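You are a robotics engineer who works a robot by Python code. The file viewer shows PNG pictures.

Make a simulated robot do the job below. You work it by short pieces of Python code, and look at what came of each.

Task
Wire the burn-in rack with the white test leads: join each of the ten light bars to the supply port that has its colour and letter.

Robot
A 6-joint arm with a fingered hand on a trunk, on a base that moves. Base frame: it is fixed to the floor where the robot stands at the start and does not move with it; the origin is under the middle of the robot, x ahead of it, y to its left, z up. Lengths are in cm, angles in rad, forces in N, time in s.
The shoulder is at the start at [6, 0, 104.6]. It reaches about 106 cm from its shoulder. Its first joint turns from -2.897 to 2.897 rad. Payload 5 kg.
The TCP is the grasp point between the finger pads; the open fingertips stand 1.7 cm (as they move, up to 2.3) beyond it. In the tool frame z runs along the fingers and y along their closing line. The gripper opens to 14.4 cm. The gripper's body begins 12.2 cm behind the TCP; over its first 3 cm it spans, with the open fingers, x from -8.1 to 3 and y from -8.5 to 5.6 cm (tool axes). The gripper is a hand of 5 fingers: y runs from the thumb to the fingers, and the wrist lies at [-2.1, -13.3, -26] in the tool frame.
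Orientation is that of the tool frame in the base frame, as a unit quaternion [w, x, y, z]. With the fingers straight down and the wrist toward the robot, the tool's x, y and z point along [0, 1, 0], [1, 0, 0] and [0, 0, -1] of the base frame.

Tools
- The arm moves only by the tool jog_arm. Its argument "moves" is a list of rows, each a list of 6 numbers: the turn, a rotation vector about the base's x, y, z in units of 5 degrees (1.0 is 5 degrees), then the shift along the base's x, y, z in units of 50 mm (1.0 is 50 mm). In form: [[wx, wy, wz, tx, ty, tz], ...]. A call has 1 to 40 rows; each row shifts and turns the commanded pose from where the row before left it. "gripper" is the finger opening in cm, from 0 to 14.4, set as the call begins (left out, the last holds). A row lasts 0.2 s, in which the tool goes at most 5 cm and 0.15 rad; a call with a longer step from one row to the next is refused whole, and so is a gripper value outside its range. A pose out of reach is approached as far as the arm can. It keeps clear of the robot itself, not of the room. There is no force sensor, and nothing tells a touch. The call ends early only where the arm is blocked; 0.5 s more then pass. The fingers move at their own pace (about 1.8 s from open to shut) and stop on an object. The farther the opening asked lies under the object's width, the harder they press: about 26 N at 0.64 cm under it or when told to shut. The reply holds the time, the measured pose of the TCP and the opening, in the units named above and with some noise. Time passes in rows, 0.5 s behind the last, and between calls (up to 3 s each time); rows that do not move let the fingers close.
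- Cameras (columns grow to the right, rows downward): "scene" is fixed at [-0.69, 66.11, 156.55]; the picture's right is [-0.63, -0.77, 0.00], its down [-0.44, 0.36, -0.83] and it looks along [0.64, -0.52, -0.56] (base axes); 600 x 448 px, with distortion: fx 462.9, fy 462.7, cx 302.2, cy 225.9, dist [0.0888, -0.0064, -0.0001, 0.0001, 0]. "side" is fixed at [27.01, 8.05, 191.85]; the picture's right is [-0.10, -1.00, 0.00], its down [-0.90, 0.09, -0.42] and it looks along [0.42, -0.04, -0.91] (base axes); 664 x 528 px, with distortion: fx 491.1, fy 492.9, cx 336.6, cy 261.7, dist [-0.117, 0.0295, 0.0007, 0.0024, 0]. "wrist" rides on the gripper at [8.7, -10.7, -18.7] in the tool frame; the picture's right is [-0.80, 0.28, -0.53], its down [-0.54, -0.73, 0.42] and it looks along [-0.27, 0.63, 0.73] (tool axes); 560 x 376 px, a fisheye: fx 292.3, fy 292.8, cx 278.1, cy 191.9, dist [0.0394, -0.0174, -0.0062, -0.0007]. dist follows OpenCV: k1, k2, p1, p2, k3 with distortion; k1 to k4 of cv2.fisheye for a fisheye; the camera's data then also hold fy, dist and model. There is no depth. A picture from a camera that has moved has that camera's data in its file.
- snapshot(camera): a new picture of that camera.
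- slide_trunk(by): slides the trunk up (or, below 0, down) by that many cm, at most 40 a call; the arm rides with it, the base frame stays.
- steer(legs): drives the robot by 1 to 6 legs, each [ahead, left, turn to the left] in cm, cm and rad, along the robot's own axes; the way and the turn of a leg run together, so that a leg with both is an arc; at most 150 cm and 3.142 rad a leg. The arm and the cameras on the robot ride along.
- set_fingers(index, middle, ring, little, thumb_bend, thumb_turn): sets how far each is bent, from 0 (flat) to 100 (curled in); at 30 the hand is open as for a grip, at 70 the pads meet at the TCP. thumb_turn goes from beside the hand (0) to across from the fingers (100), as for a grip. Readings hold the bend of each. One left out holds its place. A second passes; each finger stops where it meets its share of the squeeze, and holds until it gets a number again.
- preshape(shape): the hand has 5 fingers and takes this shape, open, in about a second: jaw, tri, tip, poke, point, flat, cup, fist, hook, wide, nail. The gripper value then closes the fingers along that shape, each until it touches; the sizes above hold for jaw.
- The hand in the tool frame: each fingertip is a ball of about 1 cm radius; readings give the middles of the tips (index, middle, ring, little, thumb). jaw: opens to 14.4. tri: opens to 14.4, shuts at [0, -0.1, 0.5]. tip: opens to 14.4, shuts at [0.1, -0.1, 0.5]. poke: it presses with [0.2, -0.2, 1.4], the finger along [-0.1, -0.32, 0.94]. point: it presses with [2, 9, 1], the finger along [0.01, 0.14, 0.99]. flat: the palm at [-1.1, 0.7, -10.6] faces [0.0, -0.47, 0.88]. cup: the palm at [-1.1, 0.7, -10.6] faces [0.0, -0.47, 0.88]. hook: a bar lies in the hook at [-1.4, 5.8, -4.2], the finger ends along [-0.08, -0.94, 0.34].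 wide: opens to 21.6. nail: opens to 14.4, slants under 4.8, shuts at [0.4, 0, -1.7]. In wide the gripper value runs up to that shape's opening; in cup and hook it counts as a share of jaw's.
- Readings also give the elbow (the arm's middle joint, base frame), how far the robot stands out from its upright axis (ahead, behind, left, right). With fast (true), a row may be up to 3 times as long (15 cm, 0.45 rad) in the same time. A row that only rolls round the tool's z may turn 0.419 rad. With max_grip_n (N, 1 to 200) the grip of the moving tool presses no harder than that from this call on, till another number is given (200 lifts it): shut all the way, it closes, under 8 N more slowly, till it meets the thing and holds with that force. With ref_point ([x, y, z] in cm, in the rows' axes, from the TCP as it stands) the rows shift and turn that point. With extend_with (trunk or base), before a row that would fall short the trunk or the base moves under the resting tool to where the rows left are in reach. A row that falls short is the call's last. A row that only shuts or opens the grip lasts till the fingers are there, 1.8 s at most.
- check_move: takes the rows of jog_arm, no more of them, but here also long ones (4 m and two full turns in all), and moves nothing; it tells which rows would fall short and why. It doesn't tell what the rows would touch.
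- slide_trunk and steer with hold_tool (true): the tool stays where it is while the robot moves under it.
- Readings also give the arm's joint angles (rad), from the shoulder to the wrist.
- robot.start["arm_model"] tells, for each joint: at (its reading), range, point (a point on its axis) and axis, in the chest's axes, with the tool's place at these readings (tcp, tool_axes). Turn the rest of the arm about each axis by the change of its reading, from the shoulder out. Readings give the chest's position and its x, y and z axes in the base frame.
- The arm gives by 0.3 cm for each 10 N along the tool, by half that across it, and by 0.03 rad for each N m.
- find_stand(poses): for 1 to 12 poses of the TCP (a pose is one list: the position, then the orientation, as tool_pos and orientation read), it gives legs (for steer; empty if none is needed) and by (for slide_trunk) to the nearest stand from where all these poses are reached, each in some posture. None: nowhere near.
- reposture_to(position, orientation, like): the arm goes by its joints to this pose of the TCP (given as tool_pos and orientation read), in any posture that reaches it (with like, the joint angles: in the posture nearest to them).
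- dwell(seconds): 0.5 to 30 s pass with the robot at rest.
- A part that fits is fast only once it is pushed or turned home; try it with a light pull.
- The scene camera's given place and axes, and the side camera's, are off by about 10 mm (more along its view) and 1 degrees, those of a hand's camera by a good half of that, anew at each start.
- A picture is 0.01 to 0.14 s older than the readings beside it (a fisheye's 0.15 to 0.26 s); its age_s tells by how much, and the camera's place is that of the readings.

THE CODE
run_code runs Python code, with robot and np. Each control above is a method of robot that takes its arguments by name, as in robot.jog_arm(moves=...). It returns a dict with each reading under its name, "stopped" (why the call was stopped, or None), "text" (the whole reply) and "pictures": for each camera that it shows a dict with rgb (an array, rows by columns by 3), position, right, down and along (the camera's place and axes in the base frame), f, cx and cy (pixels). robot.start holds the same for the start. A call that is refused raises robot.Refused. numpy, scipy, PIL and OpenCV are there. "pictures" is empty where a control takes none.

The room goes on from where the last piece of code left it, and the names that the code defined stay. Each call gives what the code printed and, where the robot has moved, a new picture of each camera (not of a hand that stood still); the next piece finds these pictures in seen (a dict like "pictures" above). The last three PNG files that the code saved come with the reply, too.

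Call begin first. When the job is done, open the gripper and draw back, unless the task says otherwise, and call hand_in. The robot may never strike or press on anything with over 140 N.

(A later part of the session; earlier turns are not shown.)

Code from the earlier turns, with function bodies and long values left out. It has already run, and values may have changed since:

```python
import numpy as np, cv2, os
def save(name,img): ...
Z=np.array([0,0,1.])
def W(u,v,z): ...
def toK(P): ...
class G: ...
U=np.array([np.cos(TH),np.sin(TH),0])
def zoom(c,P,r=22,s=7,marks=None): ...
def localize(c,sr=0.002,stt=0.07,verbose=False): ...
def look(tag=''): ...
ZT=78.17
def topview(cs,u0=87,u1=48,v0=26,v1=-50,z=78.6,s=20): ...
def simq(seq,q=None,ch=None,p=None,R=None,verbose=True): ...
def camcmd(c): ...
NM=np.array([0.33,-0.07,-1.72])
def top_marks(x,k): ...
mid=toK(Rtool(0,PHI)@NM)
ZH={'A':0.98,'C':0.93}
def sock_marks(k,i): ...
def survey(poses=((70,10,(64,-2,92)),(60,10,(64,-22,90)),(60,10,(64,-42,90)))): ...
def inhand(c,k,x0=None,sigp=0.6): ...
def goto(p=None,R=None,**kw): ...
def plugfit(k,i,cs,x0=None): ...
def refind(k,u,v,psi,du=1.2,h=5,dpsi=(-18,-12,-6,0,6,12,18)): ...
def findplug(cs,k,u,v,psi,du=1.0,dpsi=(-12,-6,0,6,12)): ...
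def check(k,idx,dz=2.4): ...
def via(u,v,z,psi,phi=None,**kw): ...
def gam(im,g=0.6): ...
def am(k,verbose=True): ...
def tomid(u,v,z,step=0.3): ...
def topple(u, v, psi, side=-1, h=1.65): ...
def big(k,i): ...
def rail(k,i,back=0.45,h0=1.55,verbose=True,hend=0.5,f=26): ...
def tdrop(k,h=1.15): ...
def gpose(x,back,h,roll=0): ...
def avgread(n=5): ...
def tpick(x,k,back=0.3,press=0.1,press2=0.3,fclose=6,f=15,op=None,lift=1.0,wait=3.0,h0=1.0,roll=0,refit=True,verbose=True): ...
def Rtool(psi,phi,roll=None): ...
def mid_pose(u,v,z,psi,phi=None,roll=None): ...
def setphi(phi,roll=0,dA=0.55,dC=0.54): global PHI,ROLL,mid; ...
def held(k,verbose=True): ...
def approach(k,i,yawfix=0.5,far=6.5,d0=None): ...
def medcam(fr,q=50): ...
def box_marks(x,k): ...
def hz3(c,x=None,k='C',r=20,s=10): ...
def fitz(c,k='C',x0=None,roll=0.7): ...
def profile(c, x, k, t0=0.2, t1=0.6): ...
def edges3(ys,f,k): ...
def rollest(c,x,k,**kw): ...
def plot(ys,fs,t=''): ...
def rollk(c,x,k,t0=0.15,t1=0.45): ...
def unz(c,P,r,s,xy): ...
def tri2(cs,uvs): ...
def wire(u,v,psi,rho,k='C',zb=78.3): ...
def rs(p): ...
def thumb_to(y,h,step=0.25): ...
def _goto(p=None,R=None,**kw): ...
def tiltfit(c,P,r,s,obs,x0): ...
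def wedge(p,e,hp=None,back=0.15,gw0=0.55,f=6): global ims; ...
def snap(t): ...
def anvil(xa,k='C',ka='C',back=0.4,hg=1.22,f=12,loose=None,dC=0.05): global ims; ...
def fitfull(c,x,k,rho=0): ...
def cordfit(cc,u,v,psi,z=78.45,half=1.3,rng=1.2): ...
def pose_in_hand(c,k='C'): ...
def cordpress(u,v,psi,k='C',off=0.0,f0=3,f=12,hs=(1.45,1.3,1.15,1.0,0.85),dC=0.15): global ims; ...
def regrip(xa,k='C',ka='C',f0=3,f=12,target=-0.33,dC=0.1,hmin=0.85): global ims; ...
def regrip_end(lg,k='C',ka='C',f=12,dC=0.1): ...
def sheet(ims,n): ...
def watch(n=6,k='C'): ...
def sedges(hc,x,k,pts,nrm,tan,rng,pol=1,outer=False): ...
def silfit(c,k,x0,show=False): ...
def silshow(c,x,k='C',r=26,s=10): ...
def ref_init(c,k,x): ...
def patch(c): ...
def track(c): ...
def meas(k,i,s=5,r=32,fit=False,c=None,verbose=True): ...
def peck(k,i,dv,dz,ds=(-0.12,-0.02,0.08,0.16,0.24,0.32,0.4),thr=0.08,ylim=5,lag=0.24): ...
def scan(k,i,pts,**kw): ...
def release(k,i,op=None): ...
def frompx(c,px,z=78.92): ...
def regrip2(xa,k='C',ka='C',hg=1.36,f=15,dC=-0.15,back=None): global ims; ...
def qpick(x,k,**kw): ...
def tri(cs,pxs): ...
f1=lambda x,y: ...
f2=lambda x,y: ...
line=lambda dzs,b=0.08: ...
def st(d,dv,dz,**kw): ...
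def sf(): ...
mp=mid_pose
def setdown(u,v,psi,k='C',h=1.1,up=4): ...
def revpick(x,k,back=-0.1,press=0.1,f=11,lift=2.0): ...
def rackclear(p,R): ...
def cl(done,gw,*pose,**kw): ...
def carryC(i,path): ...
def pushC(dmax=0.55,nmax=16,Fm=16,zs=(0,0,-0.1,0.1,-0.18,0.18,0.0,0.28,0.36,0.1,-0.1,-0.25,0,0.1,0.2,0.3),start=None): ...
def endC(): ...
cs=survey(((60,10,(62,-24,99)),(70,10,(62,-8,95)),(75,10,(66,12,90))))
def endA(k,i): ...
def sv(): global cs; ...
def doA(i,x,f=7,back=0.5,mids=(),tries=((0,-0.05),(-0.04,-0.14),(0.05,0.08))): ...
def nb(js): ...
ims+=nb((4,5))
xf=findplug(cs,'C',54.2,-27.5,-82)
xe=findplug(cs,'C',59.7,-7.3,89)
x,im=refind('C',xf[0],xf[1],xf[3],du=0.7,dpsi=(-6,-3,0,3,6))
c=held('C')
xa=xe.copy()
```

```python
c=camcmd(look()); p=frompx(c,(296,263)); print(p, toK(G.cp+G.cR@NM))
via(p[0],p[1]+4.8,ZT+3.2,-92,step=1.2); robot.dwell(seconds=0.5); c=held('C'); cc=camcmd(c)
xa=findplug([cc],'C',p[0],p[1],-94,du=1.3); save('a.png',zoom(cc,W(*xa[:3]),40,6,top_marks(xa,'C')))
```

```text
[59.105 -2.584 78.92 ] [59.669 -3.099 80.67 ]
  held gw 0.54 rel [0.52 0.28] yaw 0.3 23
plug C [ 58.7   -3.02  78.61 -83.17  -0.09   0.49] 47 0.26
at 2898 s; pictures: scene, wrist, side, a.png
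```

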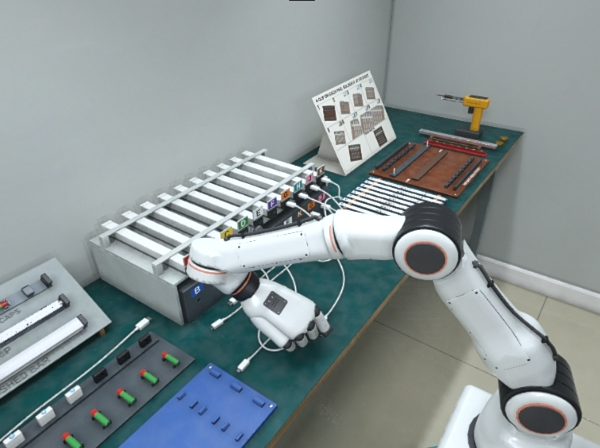

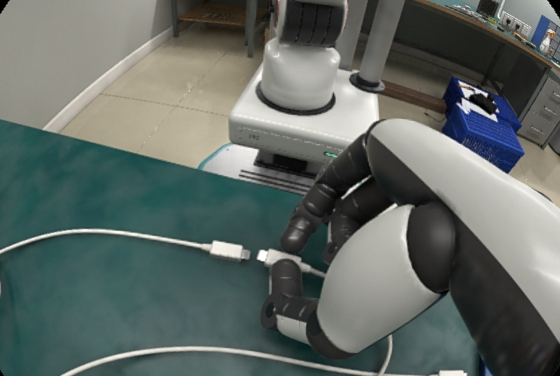

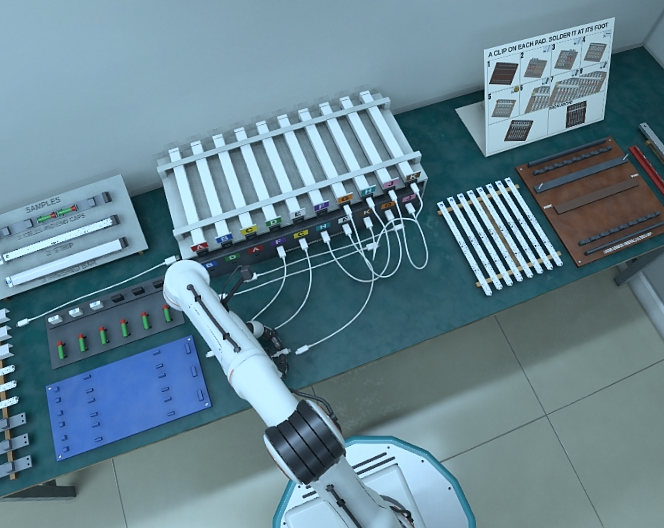

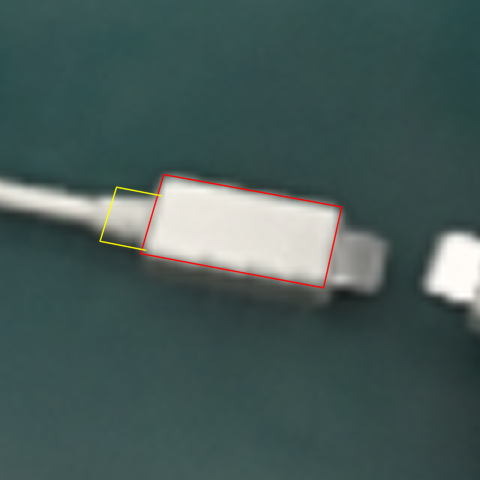

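```python
xa[4:]=0
r=regrip2(xa,hg=1.27)
print(G.y0, ZH['C']-mid[2], G.xa)
save('b.png',hz3(look()))
```

```text
held gw 0.54 rel [0.51 0.31] yaw 1.9 22
anvil refit [ 0.23  0.05 -0.01  0.11 -0.03  0.62] 47 0.33 e [0.21 0.13 0.07]
 pressed gw 0.94 h 1.70 rel [ 0.52  0.38 -0.54] yaw -2.0 7
 dropped at 1.7 1.65 1.01
 shut gw 0.85 h 1.02 rel [ 0.63 -0.33 -0.54] yaw 3.2 31
 lift gw 0.85 h 3.05 rel [0.56 0.14 0.35] yaw 3.0 33
anvil after [-0.18 -0.12 -0.   -2.61 -0.    0.46] 47 0.22
 firm gw 0.64 h 3.05 rel [0.58 0.08 0.35] yaw 4.5 33
full [ 0.58  0.1   0.35  3.15 -5.51  3.29] [10  9  8] [3.27 1.19 0.36 1.36]
dC -0.36 sil [0.55 0.18 0.36 2.09 0.   0.  ]
[0.035 0.246 2.03  2.087 0.    0.   ] 0.35664690625231343 [ 58.749  -3.091  78.605 -85.673  -0.032   1.079]
at 2914 s; pictures: scene, wrist, side, b.png
```

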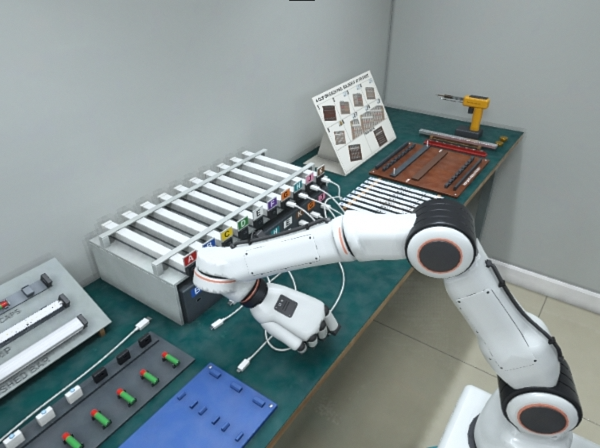

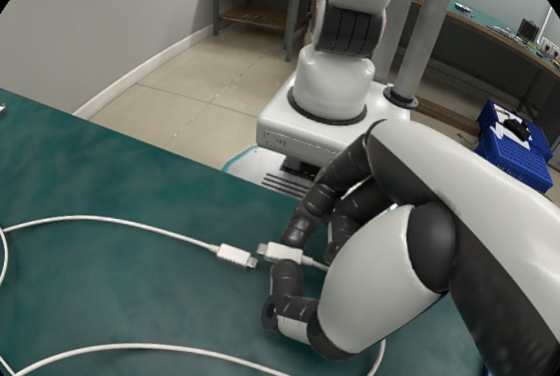

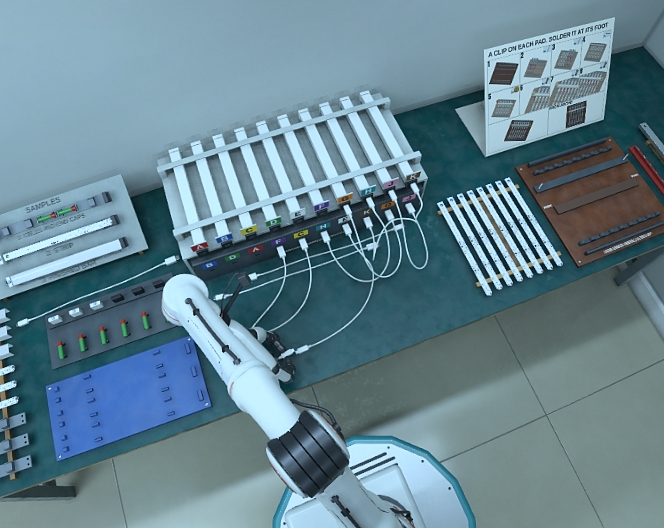

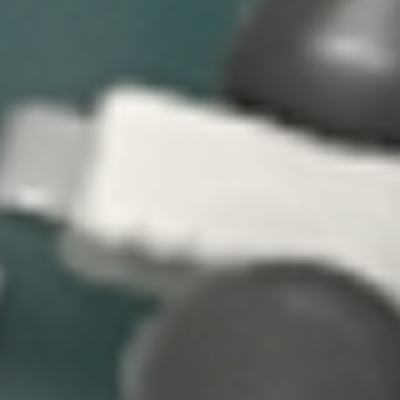

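```python
def setZH(z):
    d=mid[2]+z-ZH['C']; ZH['C']+=d; G.xi[1]+=0.52*d; G.xi[2]=ZH['C']
setZH(0.18)
ims=carryC(5,[(57,-6,84,-85),(58,-13,89,-52),(65,-17.5,94,-15),(77.3,-17.5,95.3,-2),(77.6,-17.5,92.3,-2)])
save('a.png',sheet(ims,3))
def appC(yawfix=0.6):
    k,i=G.cur; approach('C',i,yawfix=yawfix,far=3.6)
    c=look(); y=silfit(c,'C',inhand(c,'C',G.xi)[0]); print(y[1:], (y[0]-np.r_[mid,0,0,0]).round(2), G.last['fingertips'][0],G.last['fingertips'][4])
    save('b.png',sheet(big('C',i)+[silshow(c,y[0])],3)); yy=y[0].copy(); yy[0]+=0.1; ref_init(c,'C',yy); meas('C',i)
appC()
```

```text
held gw 0.63 rel [ 0.58 -0.02] yaw 5.2 33
  held gw 0.63 rel [ 0.59 -0.05] yaw 5.4 30
  held gw 0.63 rel [ 0.6  -0.05] yaw 5.2 26
  held gw 0.63 rel [ 0.61 -0.04] yaw 7.2 29
  held gw 0.63 rel [0.59 0.09] yaw 1.3 32
inhand [ 0.55 -0.06  0.18  5.9   0.01 -0.05] 26 0.39 gw 0.63
vo 150 off [-0.05  0.17 -0.11] [-0.09  0.1  -0.03]
 cmd [-0.5 -0.   0. ] give [-0.08 -0.04 -0.02] 150 | gw 0.63 [ 0.53 -0.06  5.16] 0.19 | tip [-0.65  0.1  -0.14]
((16, 4, 9), np.float64(0.18), np.float64(-0.06)) [0.54 0.08 0.18 3.81 0.   0.  ] [0.56, 1.25, -1.54] [0.27, -1.48, -1.84]
 cmd [-0.61  0.12 -0.12] give [-0.07 -0.05 -0.03] 150 | gw 0.63 [0.64 0.08 3.79] 0.04 | tip [-0.53  0.19 -0.14]
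at 2934 s; pictures: scene, wrist, side, a.png, b.png
```

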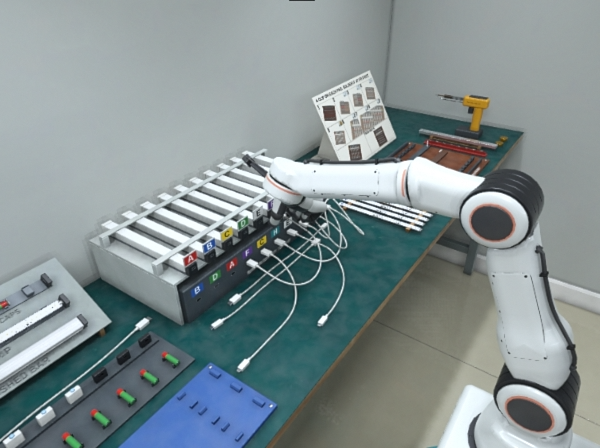

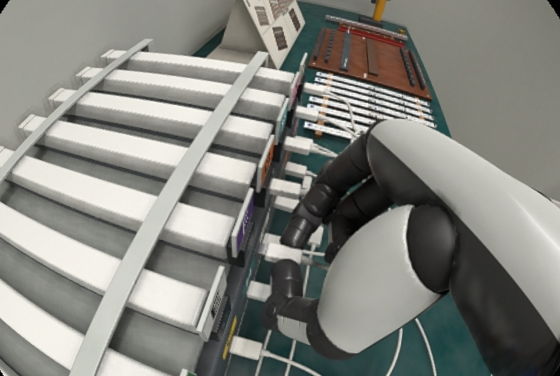

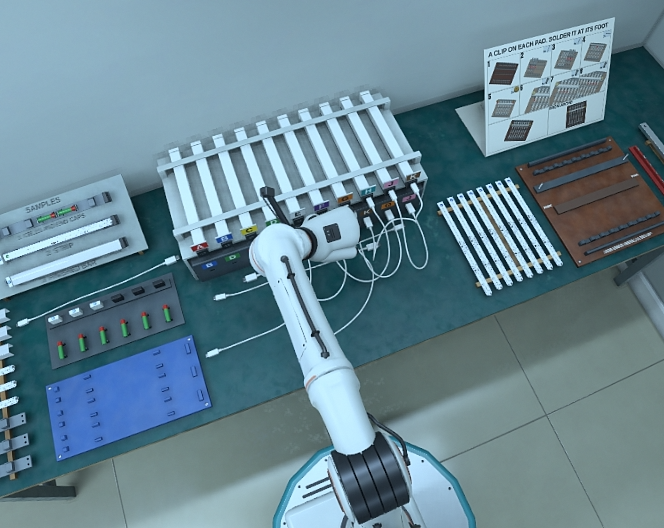

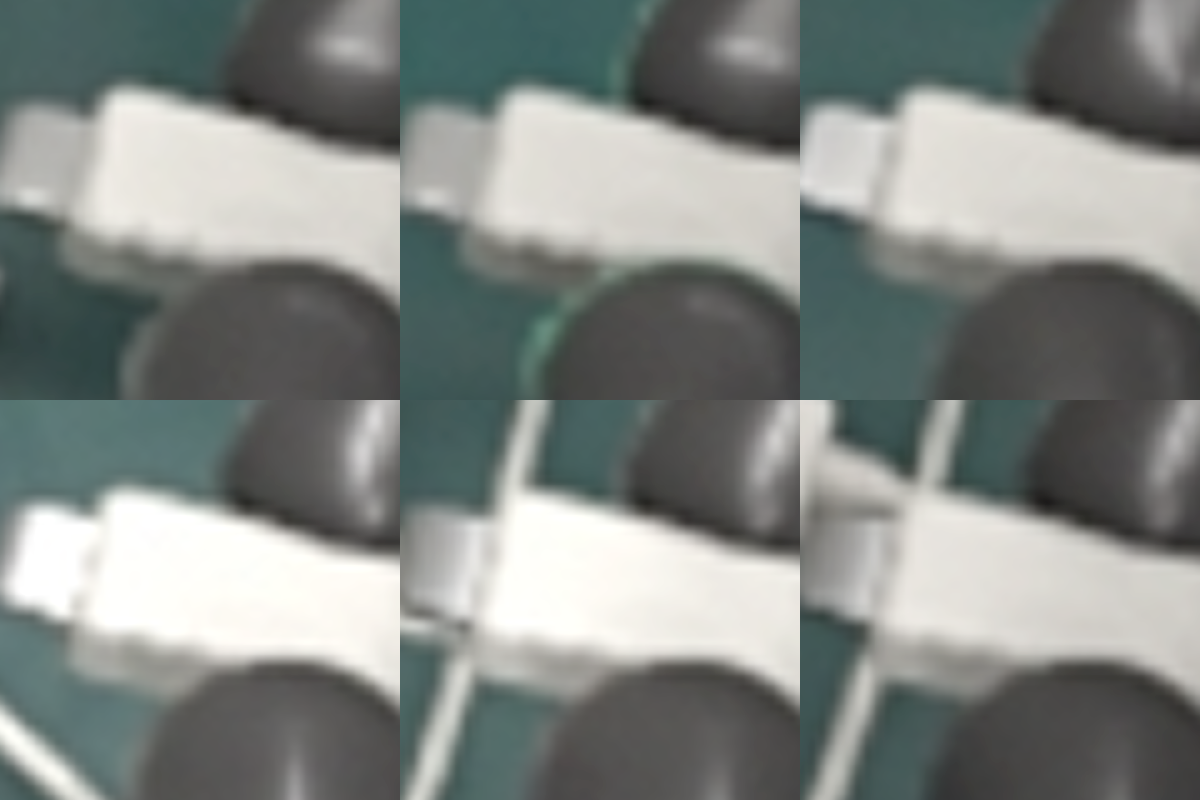

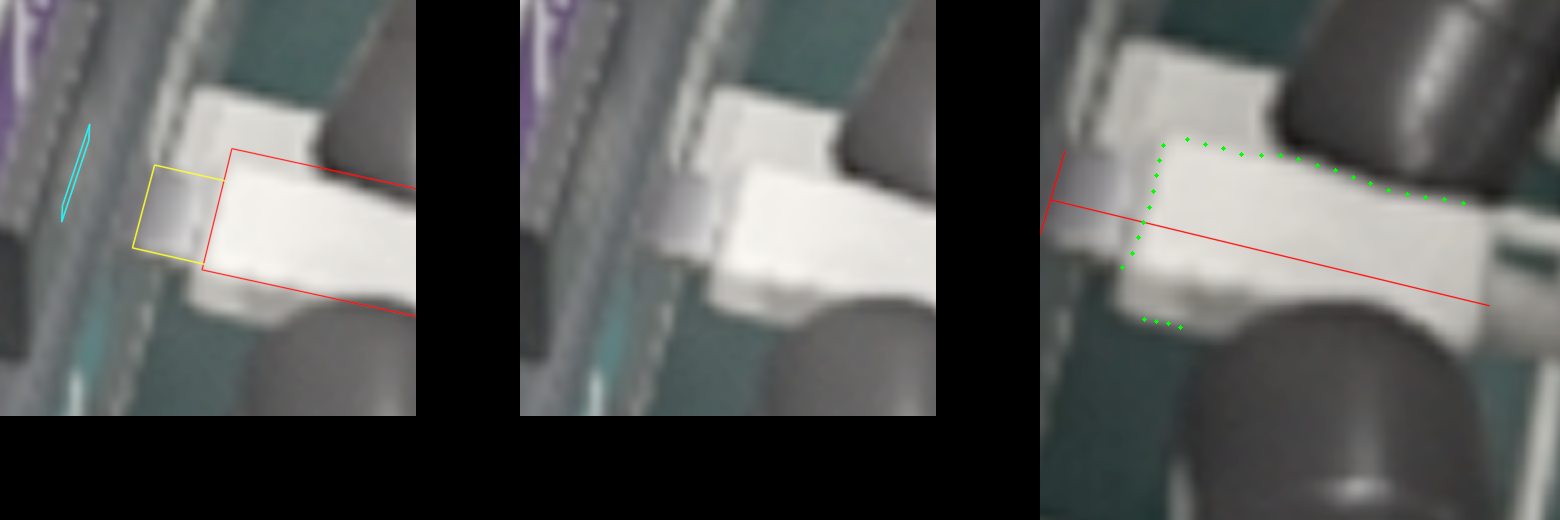

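```python
def insC(dzs=(-0.04,0.07,-0.15,0.17),b=0.08):
    k,i=G.cur; ok,ims=scan('C',i,line(dzs,b)); print(ok); d=0
    if ok: d,bb=pushC(); ims+=bb[-4:]
    save('a.png',sheet(ims,5)); return d
d=insC()
```

```text
peck 0.06 -0.04 hand [0.63 0.08 3.59] -0.12:(-0.23 0.08 -0.03 y-0.0 g-0.11) -0.02:(-0.10 0.01 -0.05 y0.1 g-0.09) 0.08:(-0.01 0.04 -0.05 y0.3 g-0.10) 0.16:(0.07 0.08 -0.02 y1.5 g-0.03) 0.24:(0.10 0.05 -0.03 y1.6 g-0.08) 0.32:(0.11 0.07 -0.05 y1.8 g-0.15)
True
(0.40 -0.03 0.00) depth 0.16 tip(0.01 -0.11) yaw h4.9 w1.8 pos(0.63 0.07) F [12.  3.  4.] 0.69
(0.48 -0.05 0.00) depth 0.28 tip(-0.02 -0.09) yaw h5.0 w1.9 pos(0.63 0.07) F [9. 3. 2.] 0.69
(0.56 -0.08 0.00) depth 0.29 tip(0.05 -0.08) yaw h7.2 w4.1 pos(0.61 0.08) F [11.  2.  3.] 0.69
(0.64 -0.08 0.00) depth 0.32 tip(-0.06 -0.08) yaw h6.0 w2.0 pos(0.55 0.09) F [11.  8.  3.] 0.7
(0.72 -0.12 -0.10) depth 0.34 tip(-0.02 -0.14) yaw h7.4 w3.1 pos(0.51 0.09) F [11.  5.  2.] 0.71
(0.80 -0.12 -0.10) depth 0.36 tip(-0.02 -0.18) yaw h7.9 w3.0 pos(0.52 0.08) F [15.  6.  4.] 0.74
(0.84 -0.12 -0.10) depth 0.36 tip(-0.00 -0.16) yaw h8.0 w3.1 pos(0.52 0.08) F [17.  5.  4.] 0.74
(0.84 -0.12 -0.20) depth 0.38 tip(0.01 -0.18) yaw h8.6 w2.8 pos(0.51 0.07) F [15.  4.  0.] 0.74
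(0.88 -0.12 -0.20) depth 0.39 tip(0.02 -0.20) yaw h8.7 w2.7 pos(0.51 0.07) F [17.  3.  1.] 0.74
(0.88 -0.12 -0.20) depth 0.39 tip(0.00 -0.21) yaw h8.5 w2.5 pos(0.51 0.06) F [17.  3.  2.] 0.74
(0.88 -0.12 -0.30) depth 0.50 tip(0.06 -0.21) yaw h7.8 w1.5 pos(0.50 0.03) F [ 9. -6. -4.] 0.75
(0.96 -0.07 -0.30) depth 0.56 tip(-0.01 -0.30) yaw h7.2 w1.0 pos(0.49 0.03) F [10.  2. -0.] 0.75
pp [ 0.96 -0.07 -0.3  -3.09]
at 2947 s; pictures: scene, wrist, side, a.png
```

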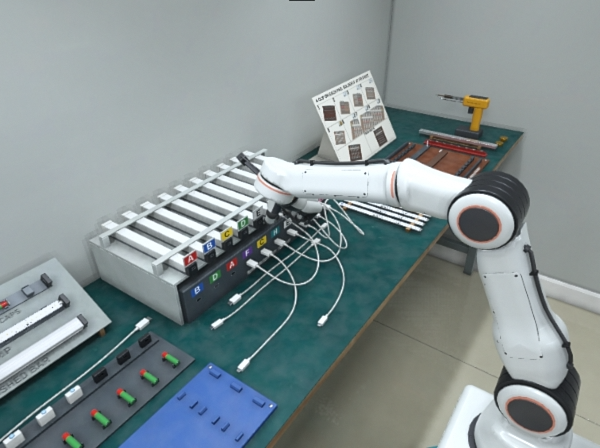

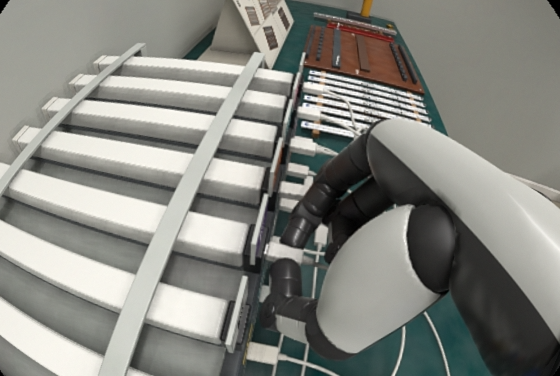

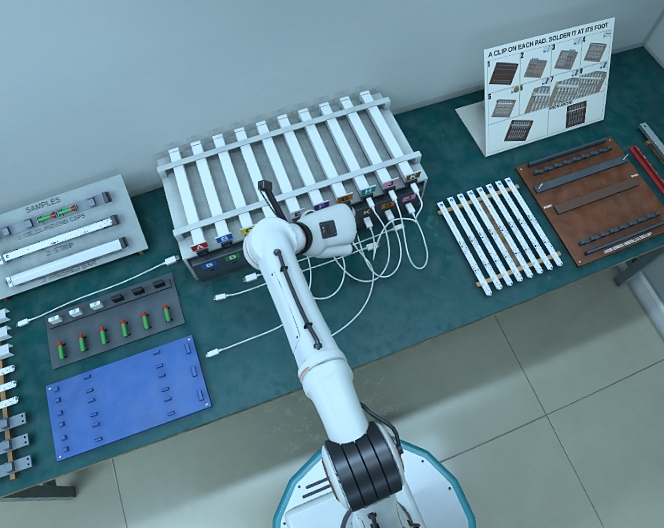

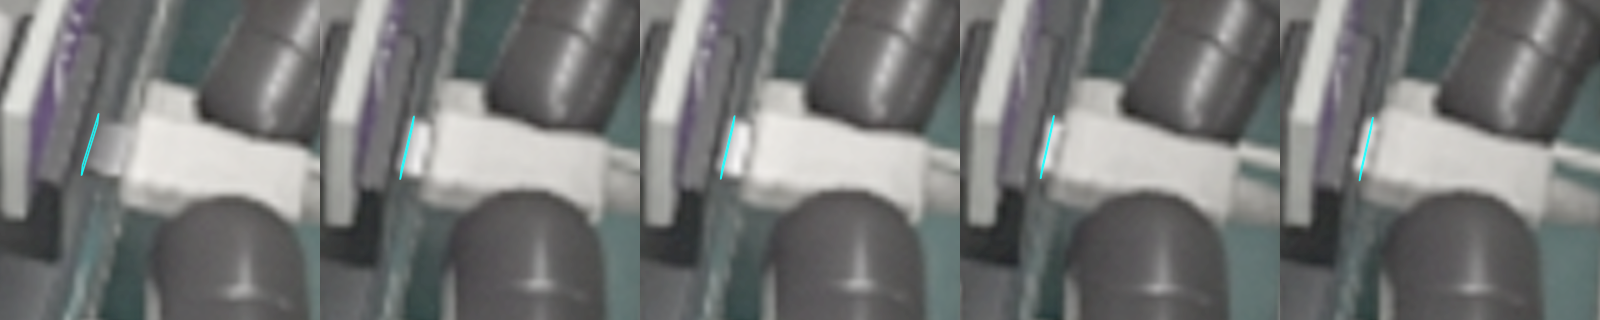

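```python
ims=endC(); save('a.png',sheet(ims,5))
goto(G.cp+3*Z-1*U,step=1.5); via(68,-12,101,10,step=2.5,grip=2.6,force=20); save('b.png',sv())
c2=survey(((60,10,(72,18,95)),(75,10,(72,26,97))))
save('c.png',topview(c2,u0=110,u1=68,v0=70,v1=5,s=20))
```

```text
(0.77 -0.09 -0.27) depth 0.50 tip(0.06 -0.22) yaw h6.9 w1.9 pos(0.50 0.02) F [ 3. -4. -4.] 0.76
released C 5 [-0.09  0.14 -0.   -5.91  0.03  0.14] 38 0.2 loc 20
 gw 0.03 mid [-3.92  0.03  0.07] off [-0.08  0.12 -0.06] F [0. 0. 0.] plug [-0.11  0.07 -2.2  -0.96] 41
home [(-3, 0.21, -3), (16, -0.11, -4), (22, -0.1, -3), (13, 0.01, -2), (27, -0.08, -4), (26, -0.08, 0), (27, -0.07, 0), (26, -0.07, 1), (25, -0.06, -1), (24, -0.07, -1)]
 gw 1.04 mid [-4.65 -0.11  2.49] off [ 0.08  0.12 -0.14] F [0. 0. 0.] plug [-0.05  0.03  0.93 -1.56] 41
HOMED C 5 [-0.05  0.03  0.93 -1.56]
at 2976 s; pictures: scene, wrist, side, a.png, b.png, c.png
```

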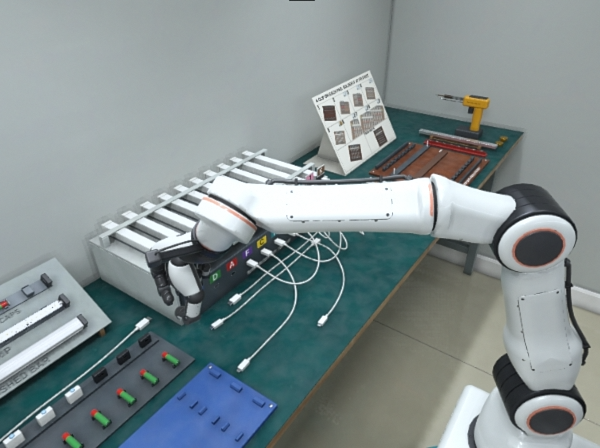

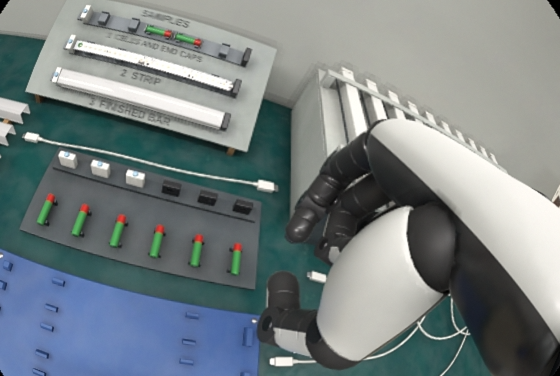

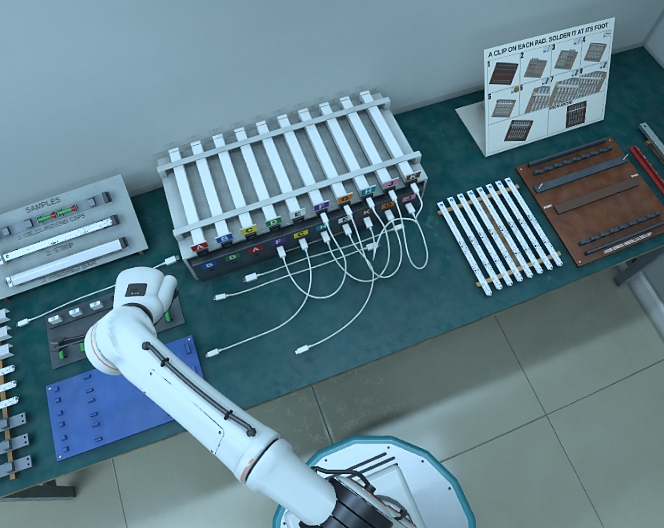

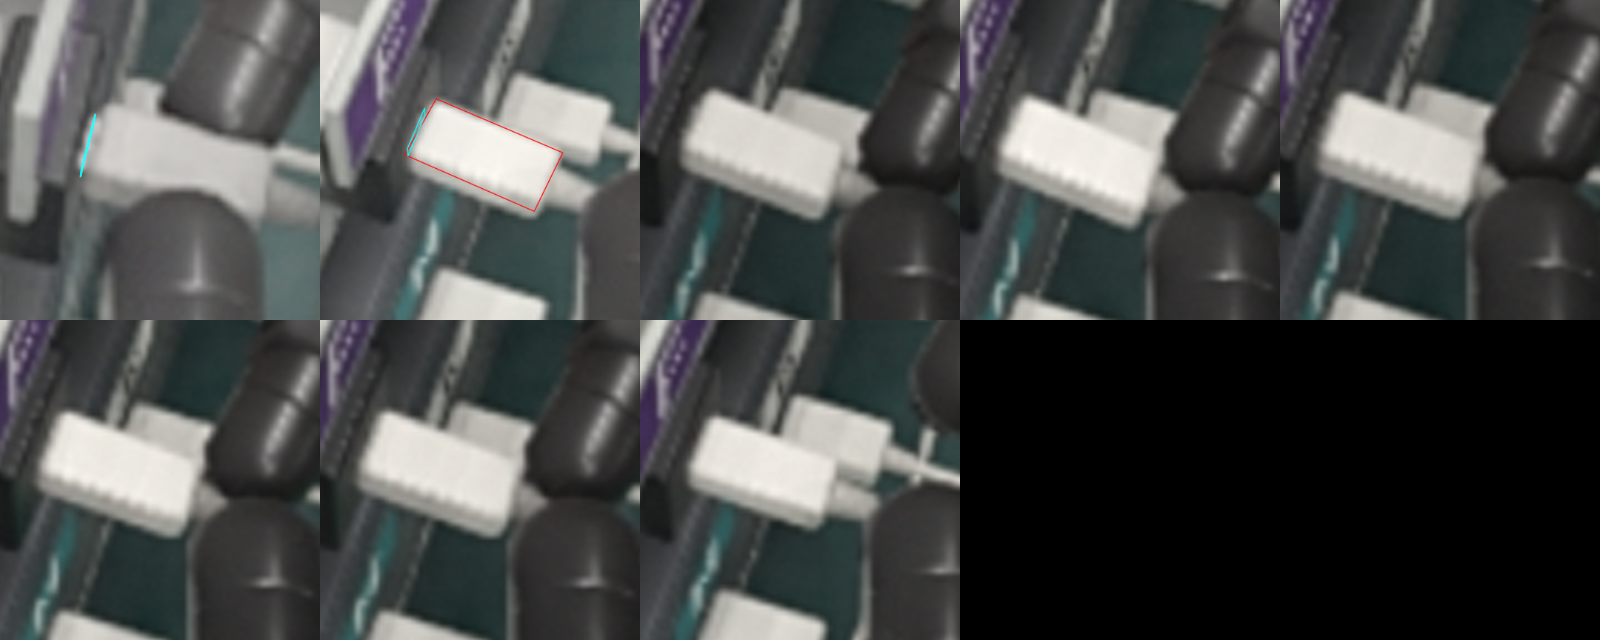

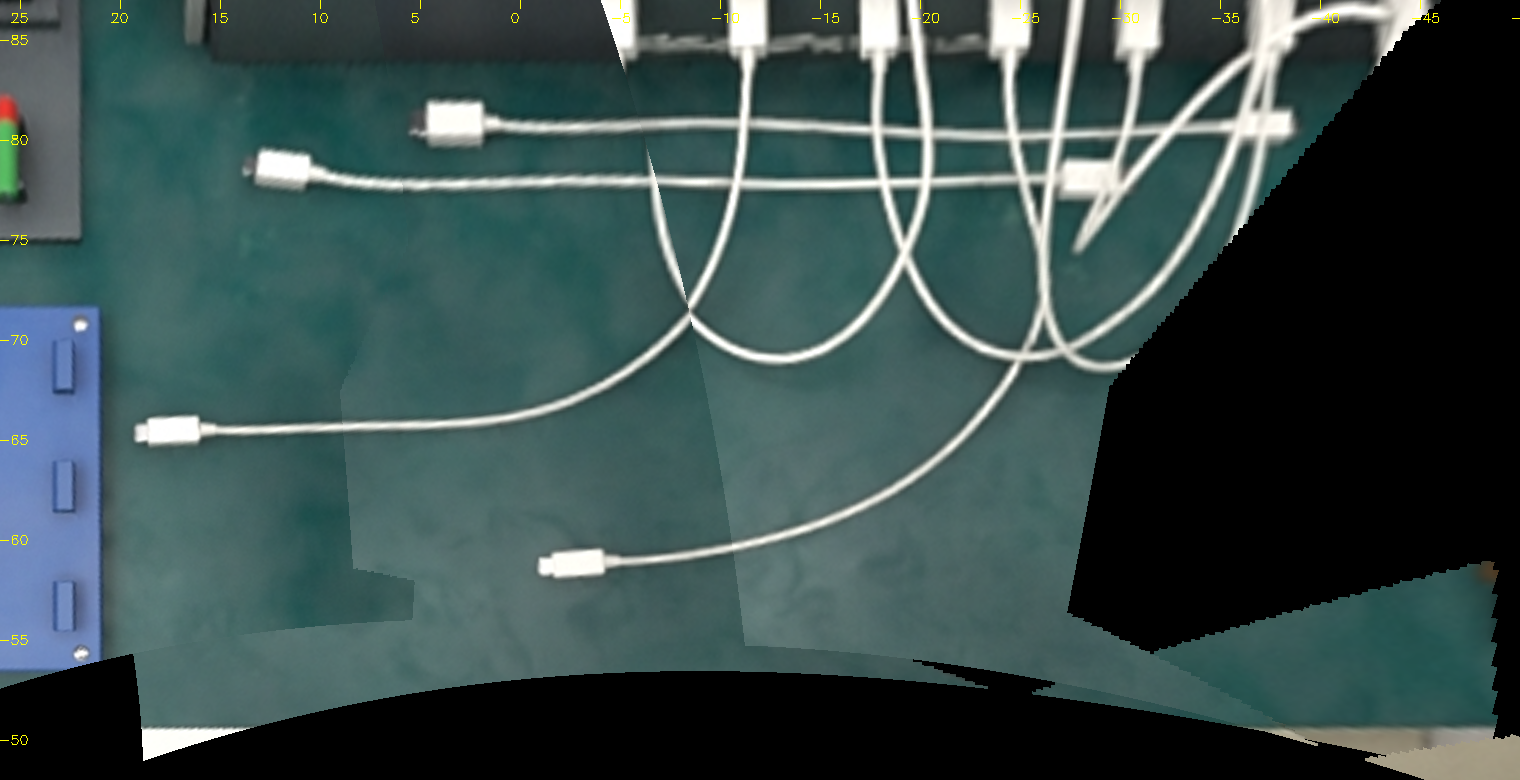

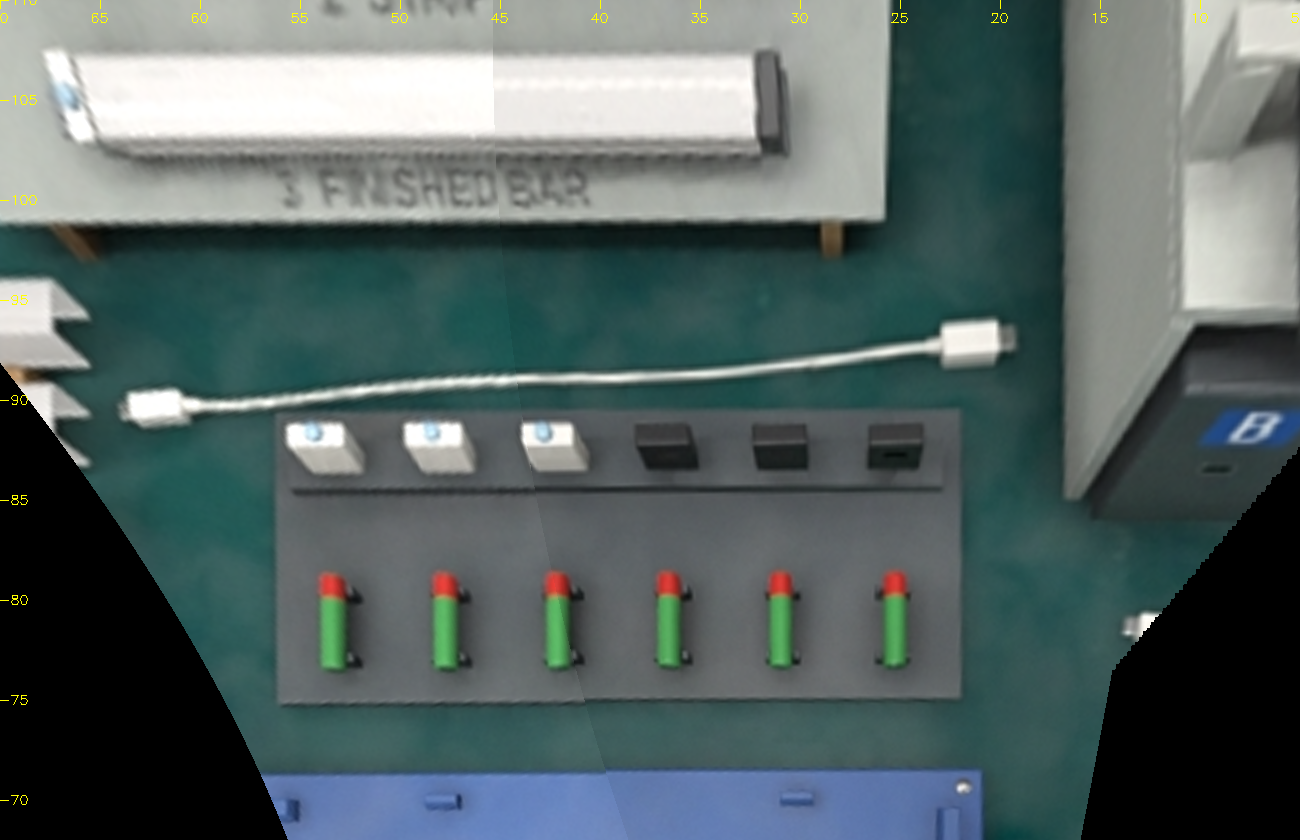

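```python
x2=findplug(cs,'C',78.5,11.8,85); xc=findplug(cs,'C',65.4,17.3,94)
via(70,0,100,20,step=3); via(74,-17.5,97,0,step=3,grip=1.1,force=20)
ims=check('C',[5,6]); goto(G.cp+2*Z-4*U,step=2)
via(72,-2,96,0,step=3); via(77,11.8,85,0,step=2.5,grip=0,force=10)
def rake(u0,u1,v,h=1.2,psi=0,v1=None):
    via(u0,v,ZT+3.0,psi,step=1.5,grip=0,force=10); es=[toK(G.p+G.R@NM-G.cp-G.cR@NM)]; via(u0,v,ZT+2.2,psi,step=0.6); es.append(toK(G.p+G.R@NM-G.cp-G.cR@NM)); e=np.mean(es,0)
    via(u0-e[0],v,ZT+h-e[2],psi,step=0.4); via(u1,v if v1 is None else v1,ZT+h-e[2],psi,step=0.6); goto(G.cp+0.4*U+0.3*Z,step=0.5); goto(G.cp+3*Z,step=1.5)
rake(80.8,75.6,x2[1]-0.3)
via(72,12,85,45,step=2,grip=2.6,force=20)
x,im=refind('C',74,11.5,98,du=1.5,dpsi=(-24,-16,-8,0,8,16,24)); ims.append(im); print(rollk(G.fc,x,'C'))
save('a.png',sheet(ims,3))
```

```text
plug C [78.49 11.88 78.61 83.39 -0.1  -0.42] 94 0.15
plug C [65.41 17.34 78.63 93.09 -0.06  0.06] 92 0.15
C 5 [-0.06  0.04 -0.49 -2.38] 89 0.45
C 6 [-0.08 -0.03  3.03 -0.78] 92 0.38
plug C [ 73.96  11.47  78.62 101.28   0.     0.28] 48 0.2
(np.float64(-0.5614566630454441), np.float64(1.2258498405580396), np.float64(0.29848216010085316), np.float64(2.913402958075927))
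at 3001 s; pictures: scene, wrist, side, a.png
```

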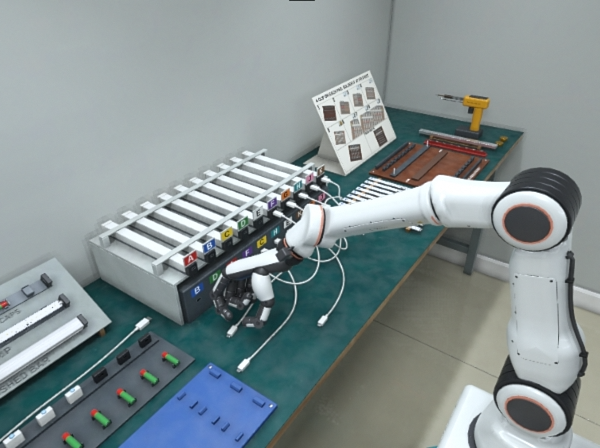

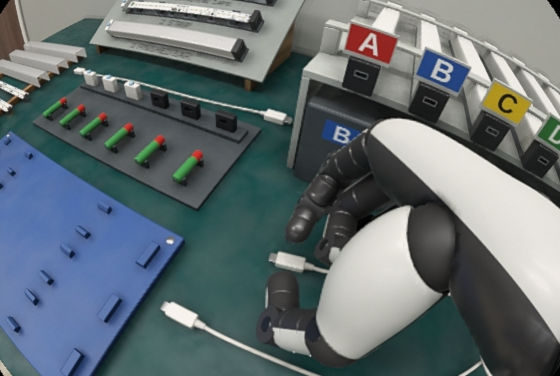

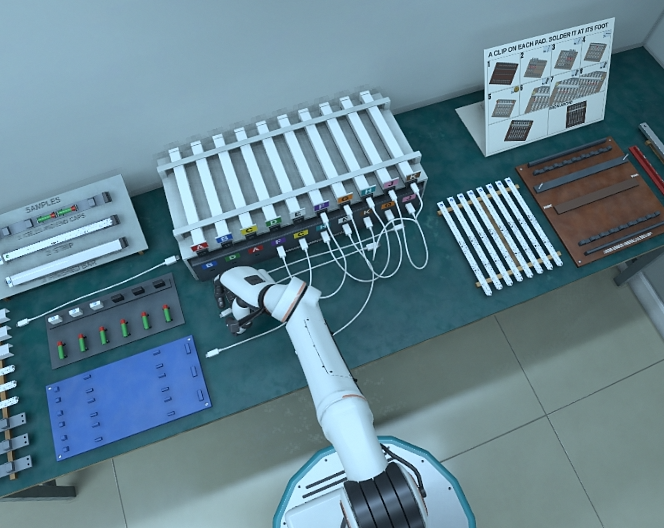

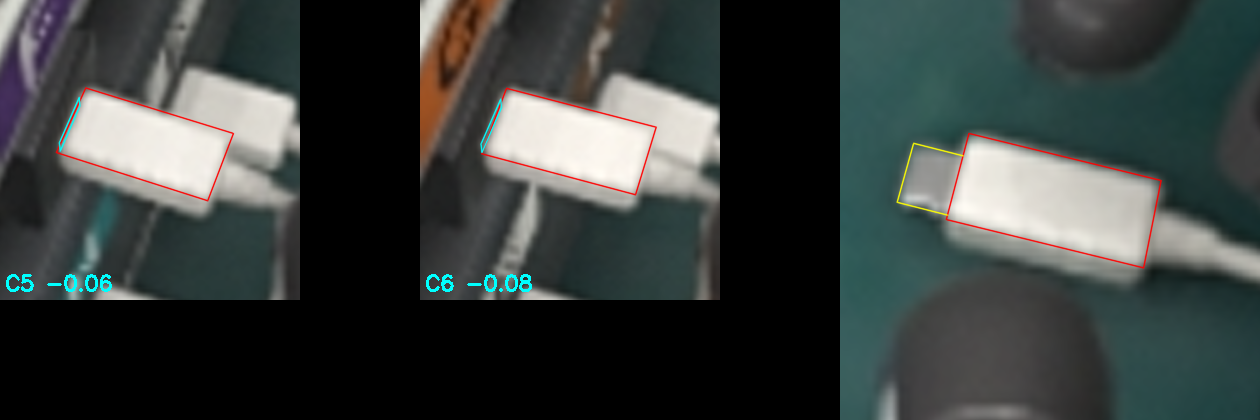

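```python
c=qpick(x,'C',back=0.2,lift=2.2)
via(68,13,ZT+3.3,100,step=1.3,astep=0.08); c=held('C')
xa=xc.copy(); xa[4:]=0
r=regrip2(xa,hg=1.3)
print(G.y0, ZH['C']-mid[2], G.xa)
save('b.png',hz3(look()))
path=[(68,18,88,95,28),(70,18,100,95,40),(72,15,112,90,50),(72,8,121,85,55),(64,-8,121,85,55),(63,-12,121,85,55),(63,-12,117,85,55),(61,-3,112,88,50),(59,6,103,92,42),(57,14,92,96,34),(56,18,83,98,28)]
print(simq([mp(*p) for p in path]))
```

```text
e [-0.03  0.02  0.07] refit [ 0.07 -0.01 -0.    0.08 -0.02  0.28] 41 0.21
  held gw 0.73 rel [0.25 0.03] yaw 1.5 30
  held gw 0.75 rel [0.23 0.03] yaw 2.2 28
  held gw 0.64 rel [0.25 0.17] yaw 2.8 24
anvil refit [-0.12 -0.04 -0.01 -0.51 -0.05  0.58] 48 0.28 e [-0.21  0.01 -0.05]
 pressed gw 0.75 h 1.85 rel [ 0.31  0.03 -0.54] yaw 2.2 28
 dropped at 1.35 1.28 1.25
 shut gw 0.76 h 1.27 rel [ 0.39 -0.3  -0.54] yaw 6.4 30
 lift gw 0.76 h 3.15 rel [0.38 0.06 0.22] yaw 5.8 32
anvil after [ 0.08 -0.02 -0.   -1.39 -0.06  0.34] 48 0.16
 firm gw 0.73 h 3.13 rel [0.39 0.04 0.22] yaw 1.0 31
full [0.39 0.03 0.22 2.48 1.5  4.71] [8 9 8] [4.7  1.17 0.37 2.84]
dC -0.22 sil [0.4  0.04 0.22 1.23 0.   0.  ]
[-0.112  0.113  1.891  1.233  0.     0.   ] 0.21773661676638278 [65.379 17.284 78.614 91.19  -0.104  0.919]
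[68.025 18.52  86.326] [-0.163 -0.034  0.     2.018  0.524  0.607 -0.376] E 0.00 marg 0.41 q6min 0.52 wrist [ 56.001   3.354 108.297]
[69.995 18.856 98.47 ] [-0.065 -0.036  0.     1.804  0.578  0.91  -0.419] E 0.00 marg 0.59 q6min 0.67 wrist [ 58.343  -0.555 117.038]
[ 72.07   16.105 110.642] [ 0.041 -0.028  0.     1.583  0.573  1.11  -0.301] E 0.00 marg 0.80 q6min 0.95 wrist [ 58.77   -5.162 125.745]
[ 72.176   9.209 119.743] [ 0.203 -0.018  0.     1.396  0.54   1.314 -0.25 ] E 0.00 marg 1.02 q6min 1.16 wrist [ 56.965 -12.049 132.936]
[ 64.176  -6.791 119.743] [ 0.63  -0.056  0.     1.436  0.514  1.763 -0.67 ] E 0.00 marg 1.10 q6min 1.38 wrist [ 48.965 -28.049 132.936]
[ 63.176 -10.791 119.743] [ 0.72  -0.009  0.     1.385  0.484  1.87  -0.76 ] E 0.00 marg 0.99 q6min 1.82 wrist [ 47.965 -32.049 132.936]
[ 63.176 -10.791 115.743] [ 0.719 -0.037  0.     1.516  0.52   1.804 -0.819] E 0.00 marg 1.03 q6min 1.80 wrist [ 47.965 -32.049 128.936]
[ 61.109  -1.898 110.642] [ 0.54  -0.221  0.     1.775  0.541  1.583 -0.766] E 0.00 marg 0.79 q6min 1.58 wrist [ 47.074 -22.688 125.745]
[ 59.038   6.908 101.501] [ 0.275 -0.356  0.     2.043  0.559  1.242 -0.679] E 0.00 marg 0.52 q6min 1.24 wrist [ 46.408 -12.503 119.418]
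[56.998 14.692 90.39 ] [-0.026 -0.381  0.     2.274  0.606  0.83  -0.561] E 0.00 marg 0.29 q6min 0.83 wrist [ 45.472  -2.889 110.77 ]
[55.997 18.521 81.326] [-0.212 -0.297  0.     2.398  0.707  0.51  -0.53 ] E 0.00 marg 0.17 q6min 0.51 wrist [ 44.784   2.746 103.297]
True
at 3026 s; pictures: scene, wrist, side, b.png
```

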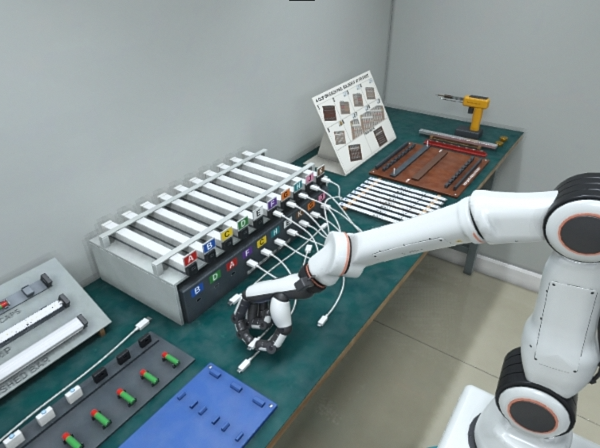

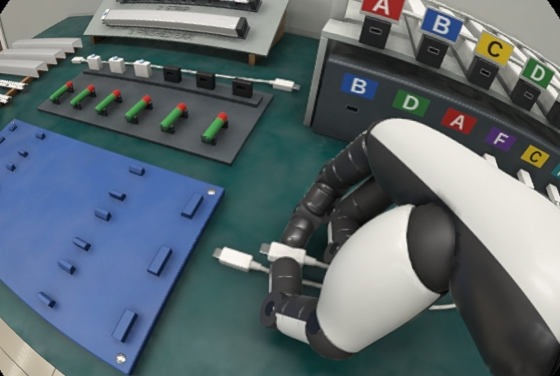

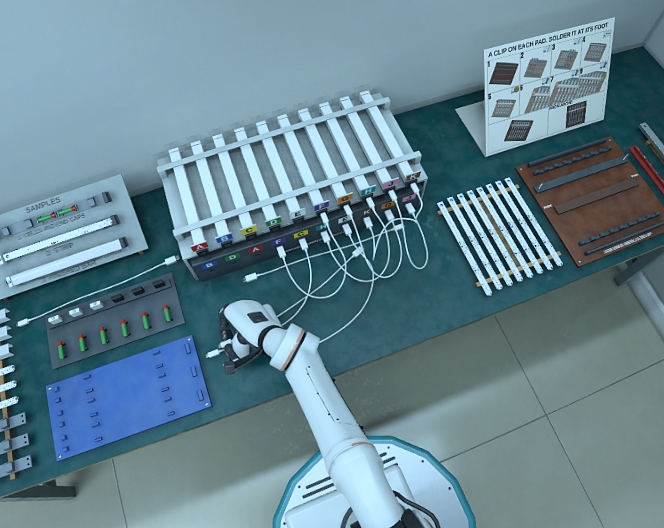

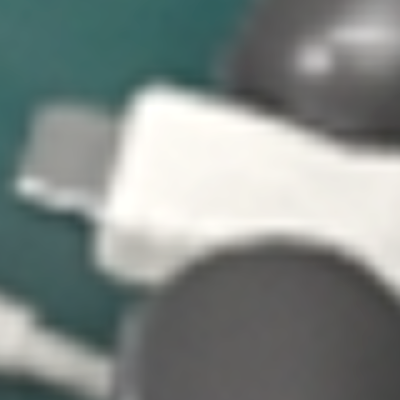

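```python
def run(path,step=2.0,astep=0.1,gmin=0.3):
    for p in path:
        via(*p,step=step,astep=astep); print(G.last['grip_width'],end=' ')
        if G.last['grip_width']<gmin: print('LOST'); return False
    return True
path=[(69,18,85,95,28),(72,27,90,95,32),(73,33,96,92,38),(73,27,108,90,48),(72,14,121,88,55)]
if simq([mp(*p) for p in path],verbose=False): run(path)
robot.dwell(seconds=1.0)
```

```text
0.68 0.68 0.68 0.68 0.68
at 3037 s; pictures: scene, wrist, side
```

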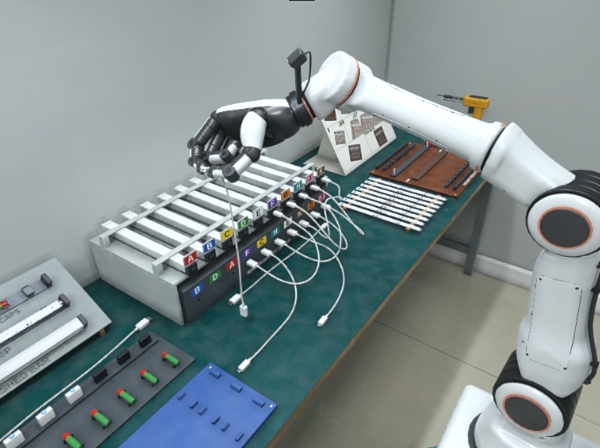

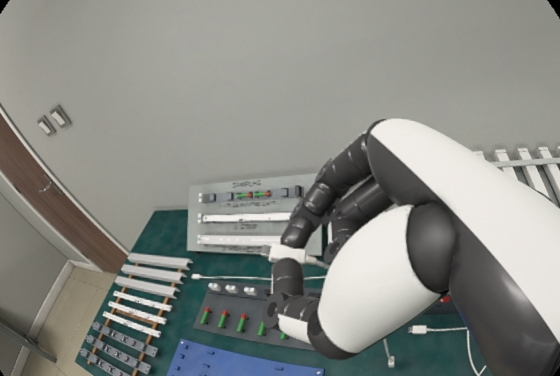

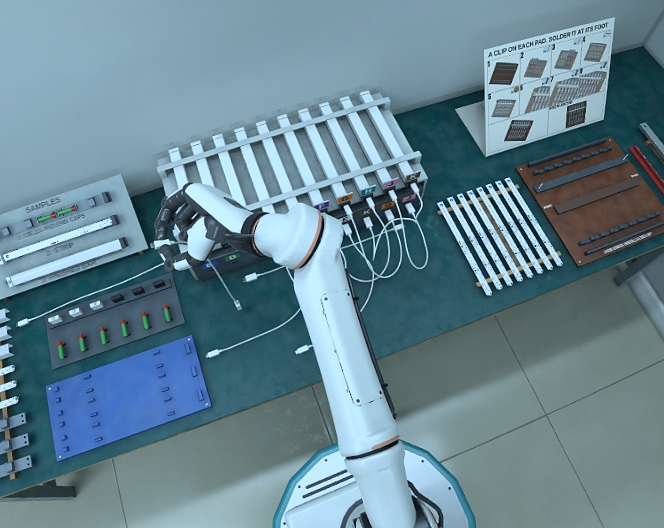

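```python
tip=tri([seen['scene'],seen['side']],[(245,318),(240,310)]); h0=toK(G.cp+G.cR@NM); print(tip,h0,tip-h0)
o=tip-h0
path=[(66,2,122,86,55),(64.5-o[0],-16.5-o[1],122,85,55)]
if simq([mp(*p) for p in path],verbose=False): run(path,step=1.5)
robot.dwell(seconds=2.0)
```

```text
[73.363  8.85  77.269] [ 71.98   13.989 120.994] [  1.383  -5.138 -43.725]
0.69 0.69
at 3045 s; pictures: scene, wrist, side
```

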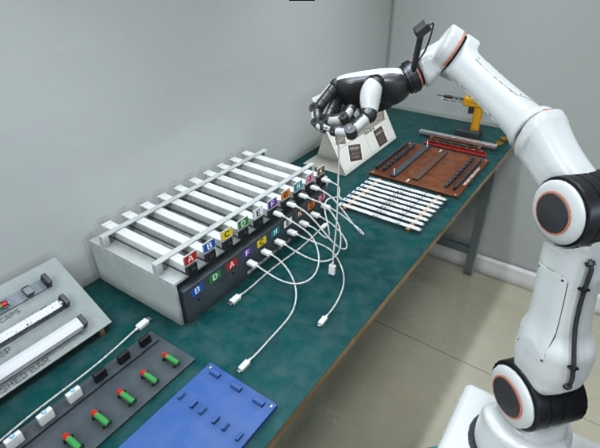

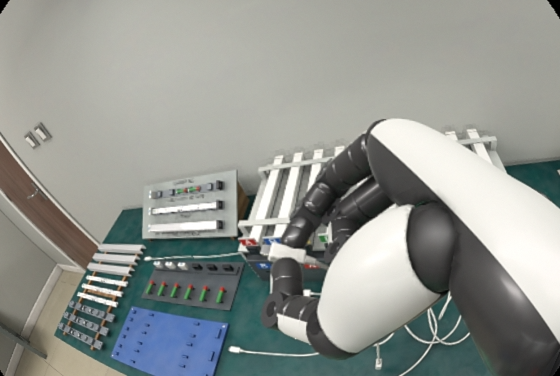

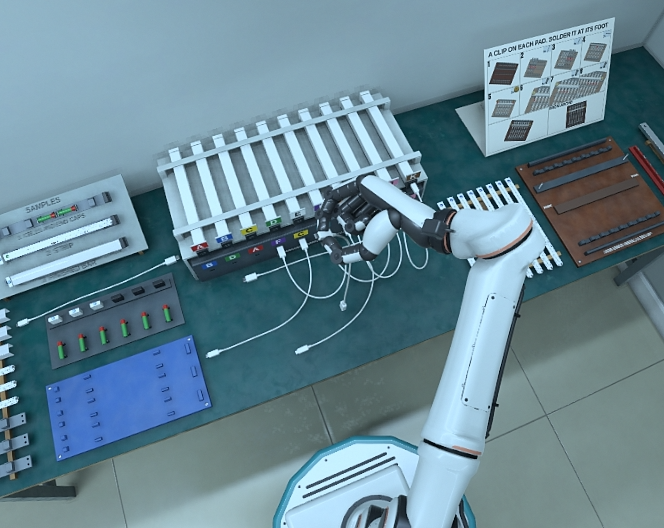

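```python
path=[(63,-10,120,85,55),(62,-3,116,86,55),(60.5,5,109,88,48),(58.5,12,100,92,40),(57,16,91,96,33),(56.3,17.6,84,98,28)]
if simq([mp(*p) for p in path]+[mp(56.3,17.6,79.3,98)],verbose=False):
    if run(path,step=1.6): setdown(56.3,17.6,98)
via(62,14,90,80,step=2.5); save('b.png',sv())
```

```text
0.69 0.69 0.69 0.69 0.73 0.67
at 3073 s; pictures: scene, wrist, side, b.png
```

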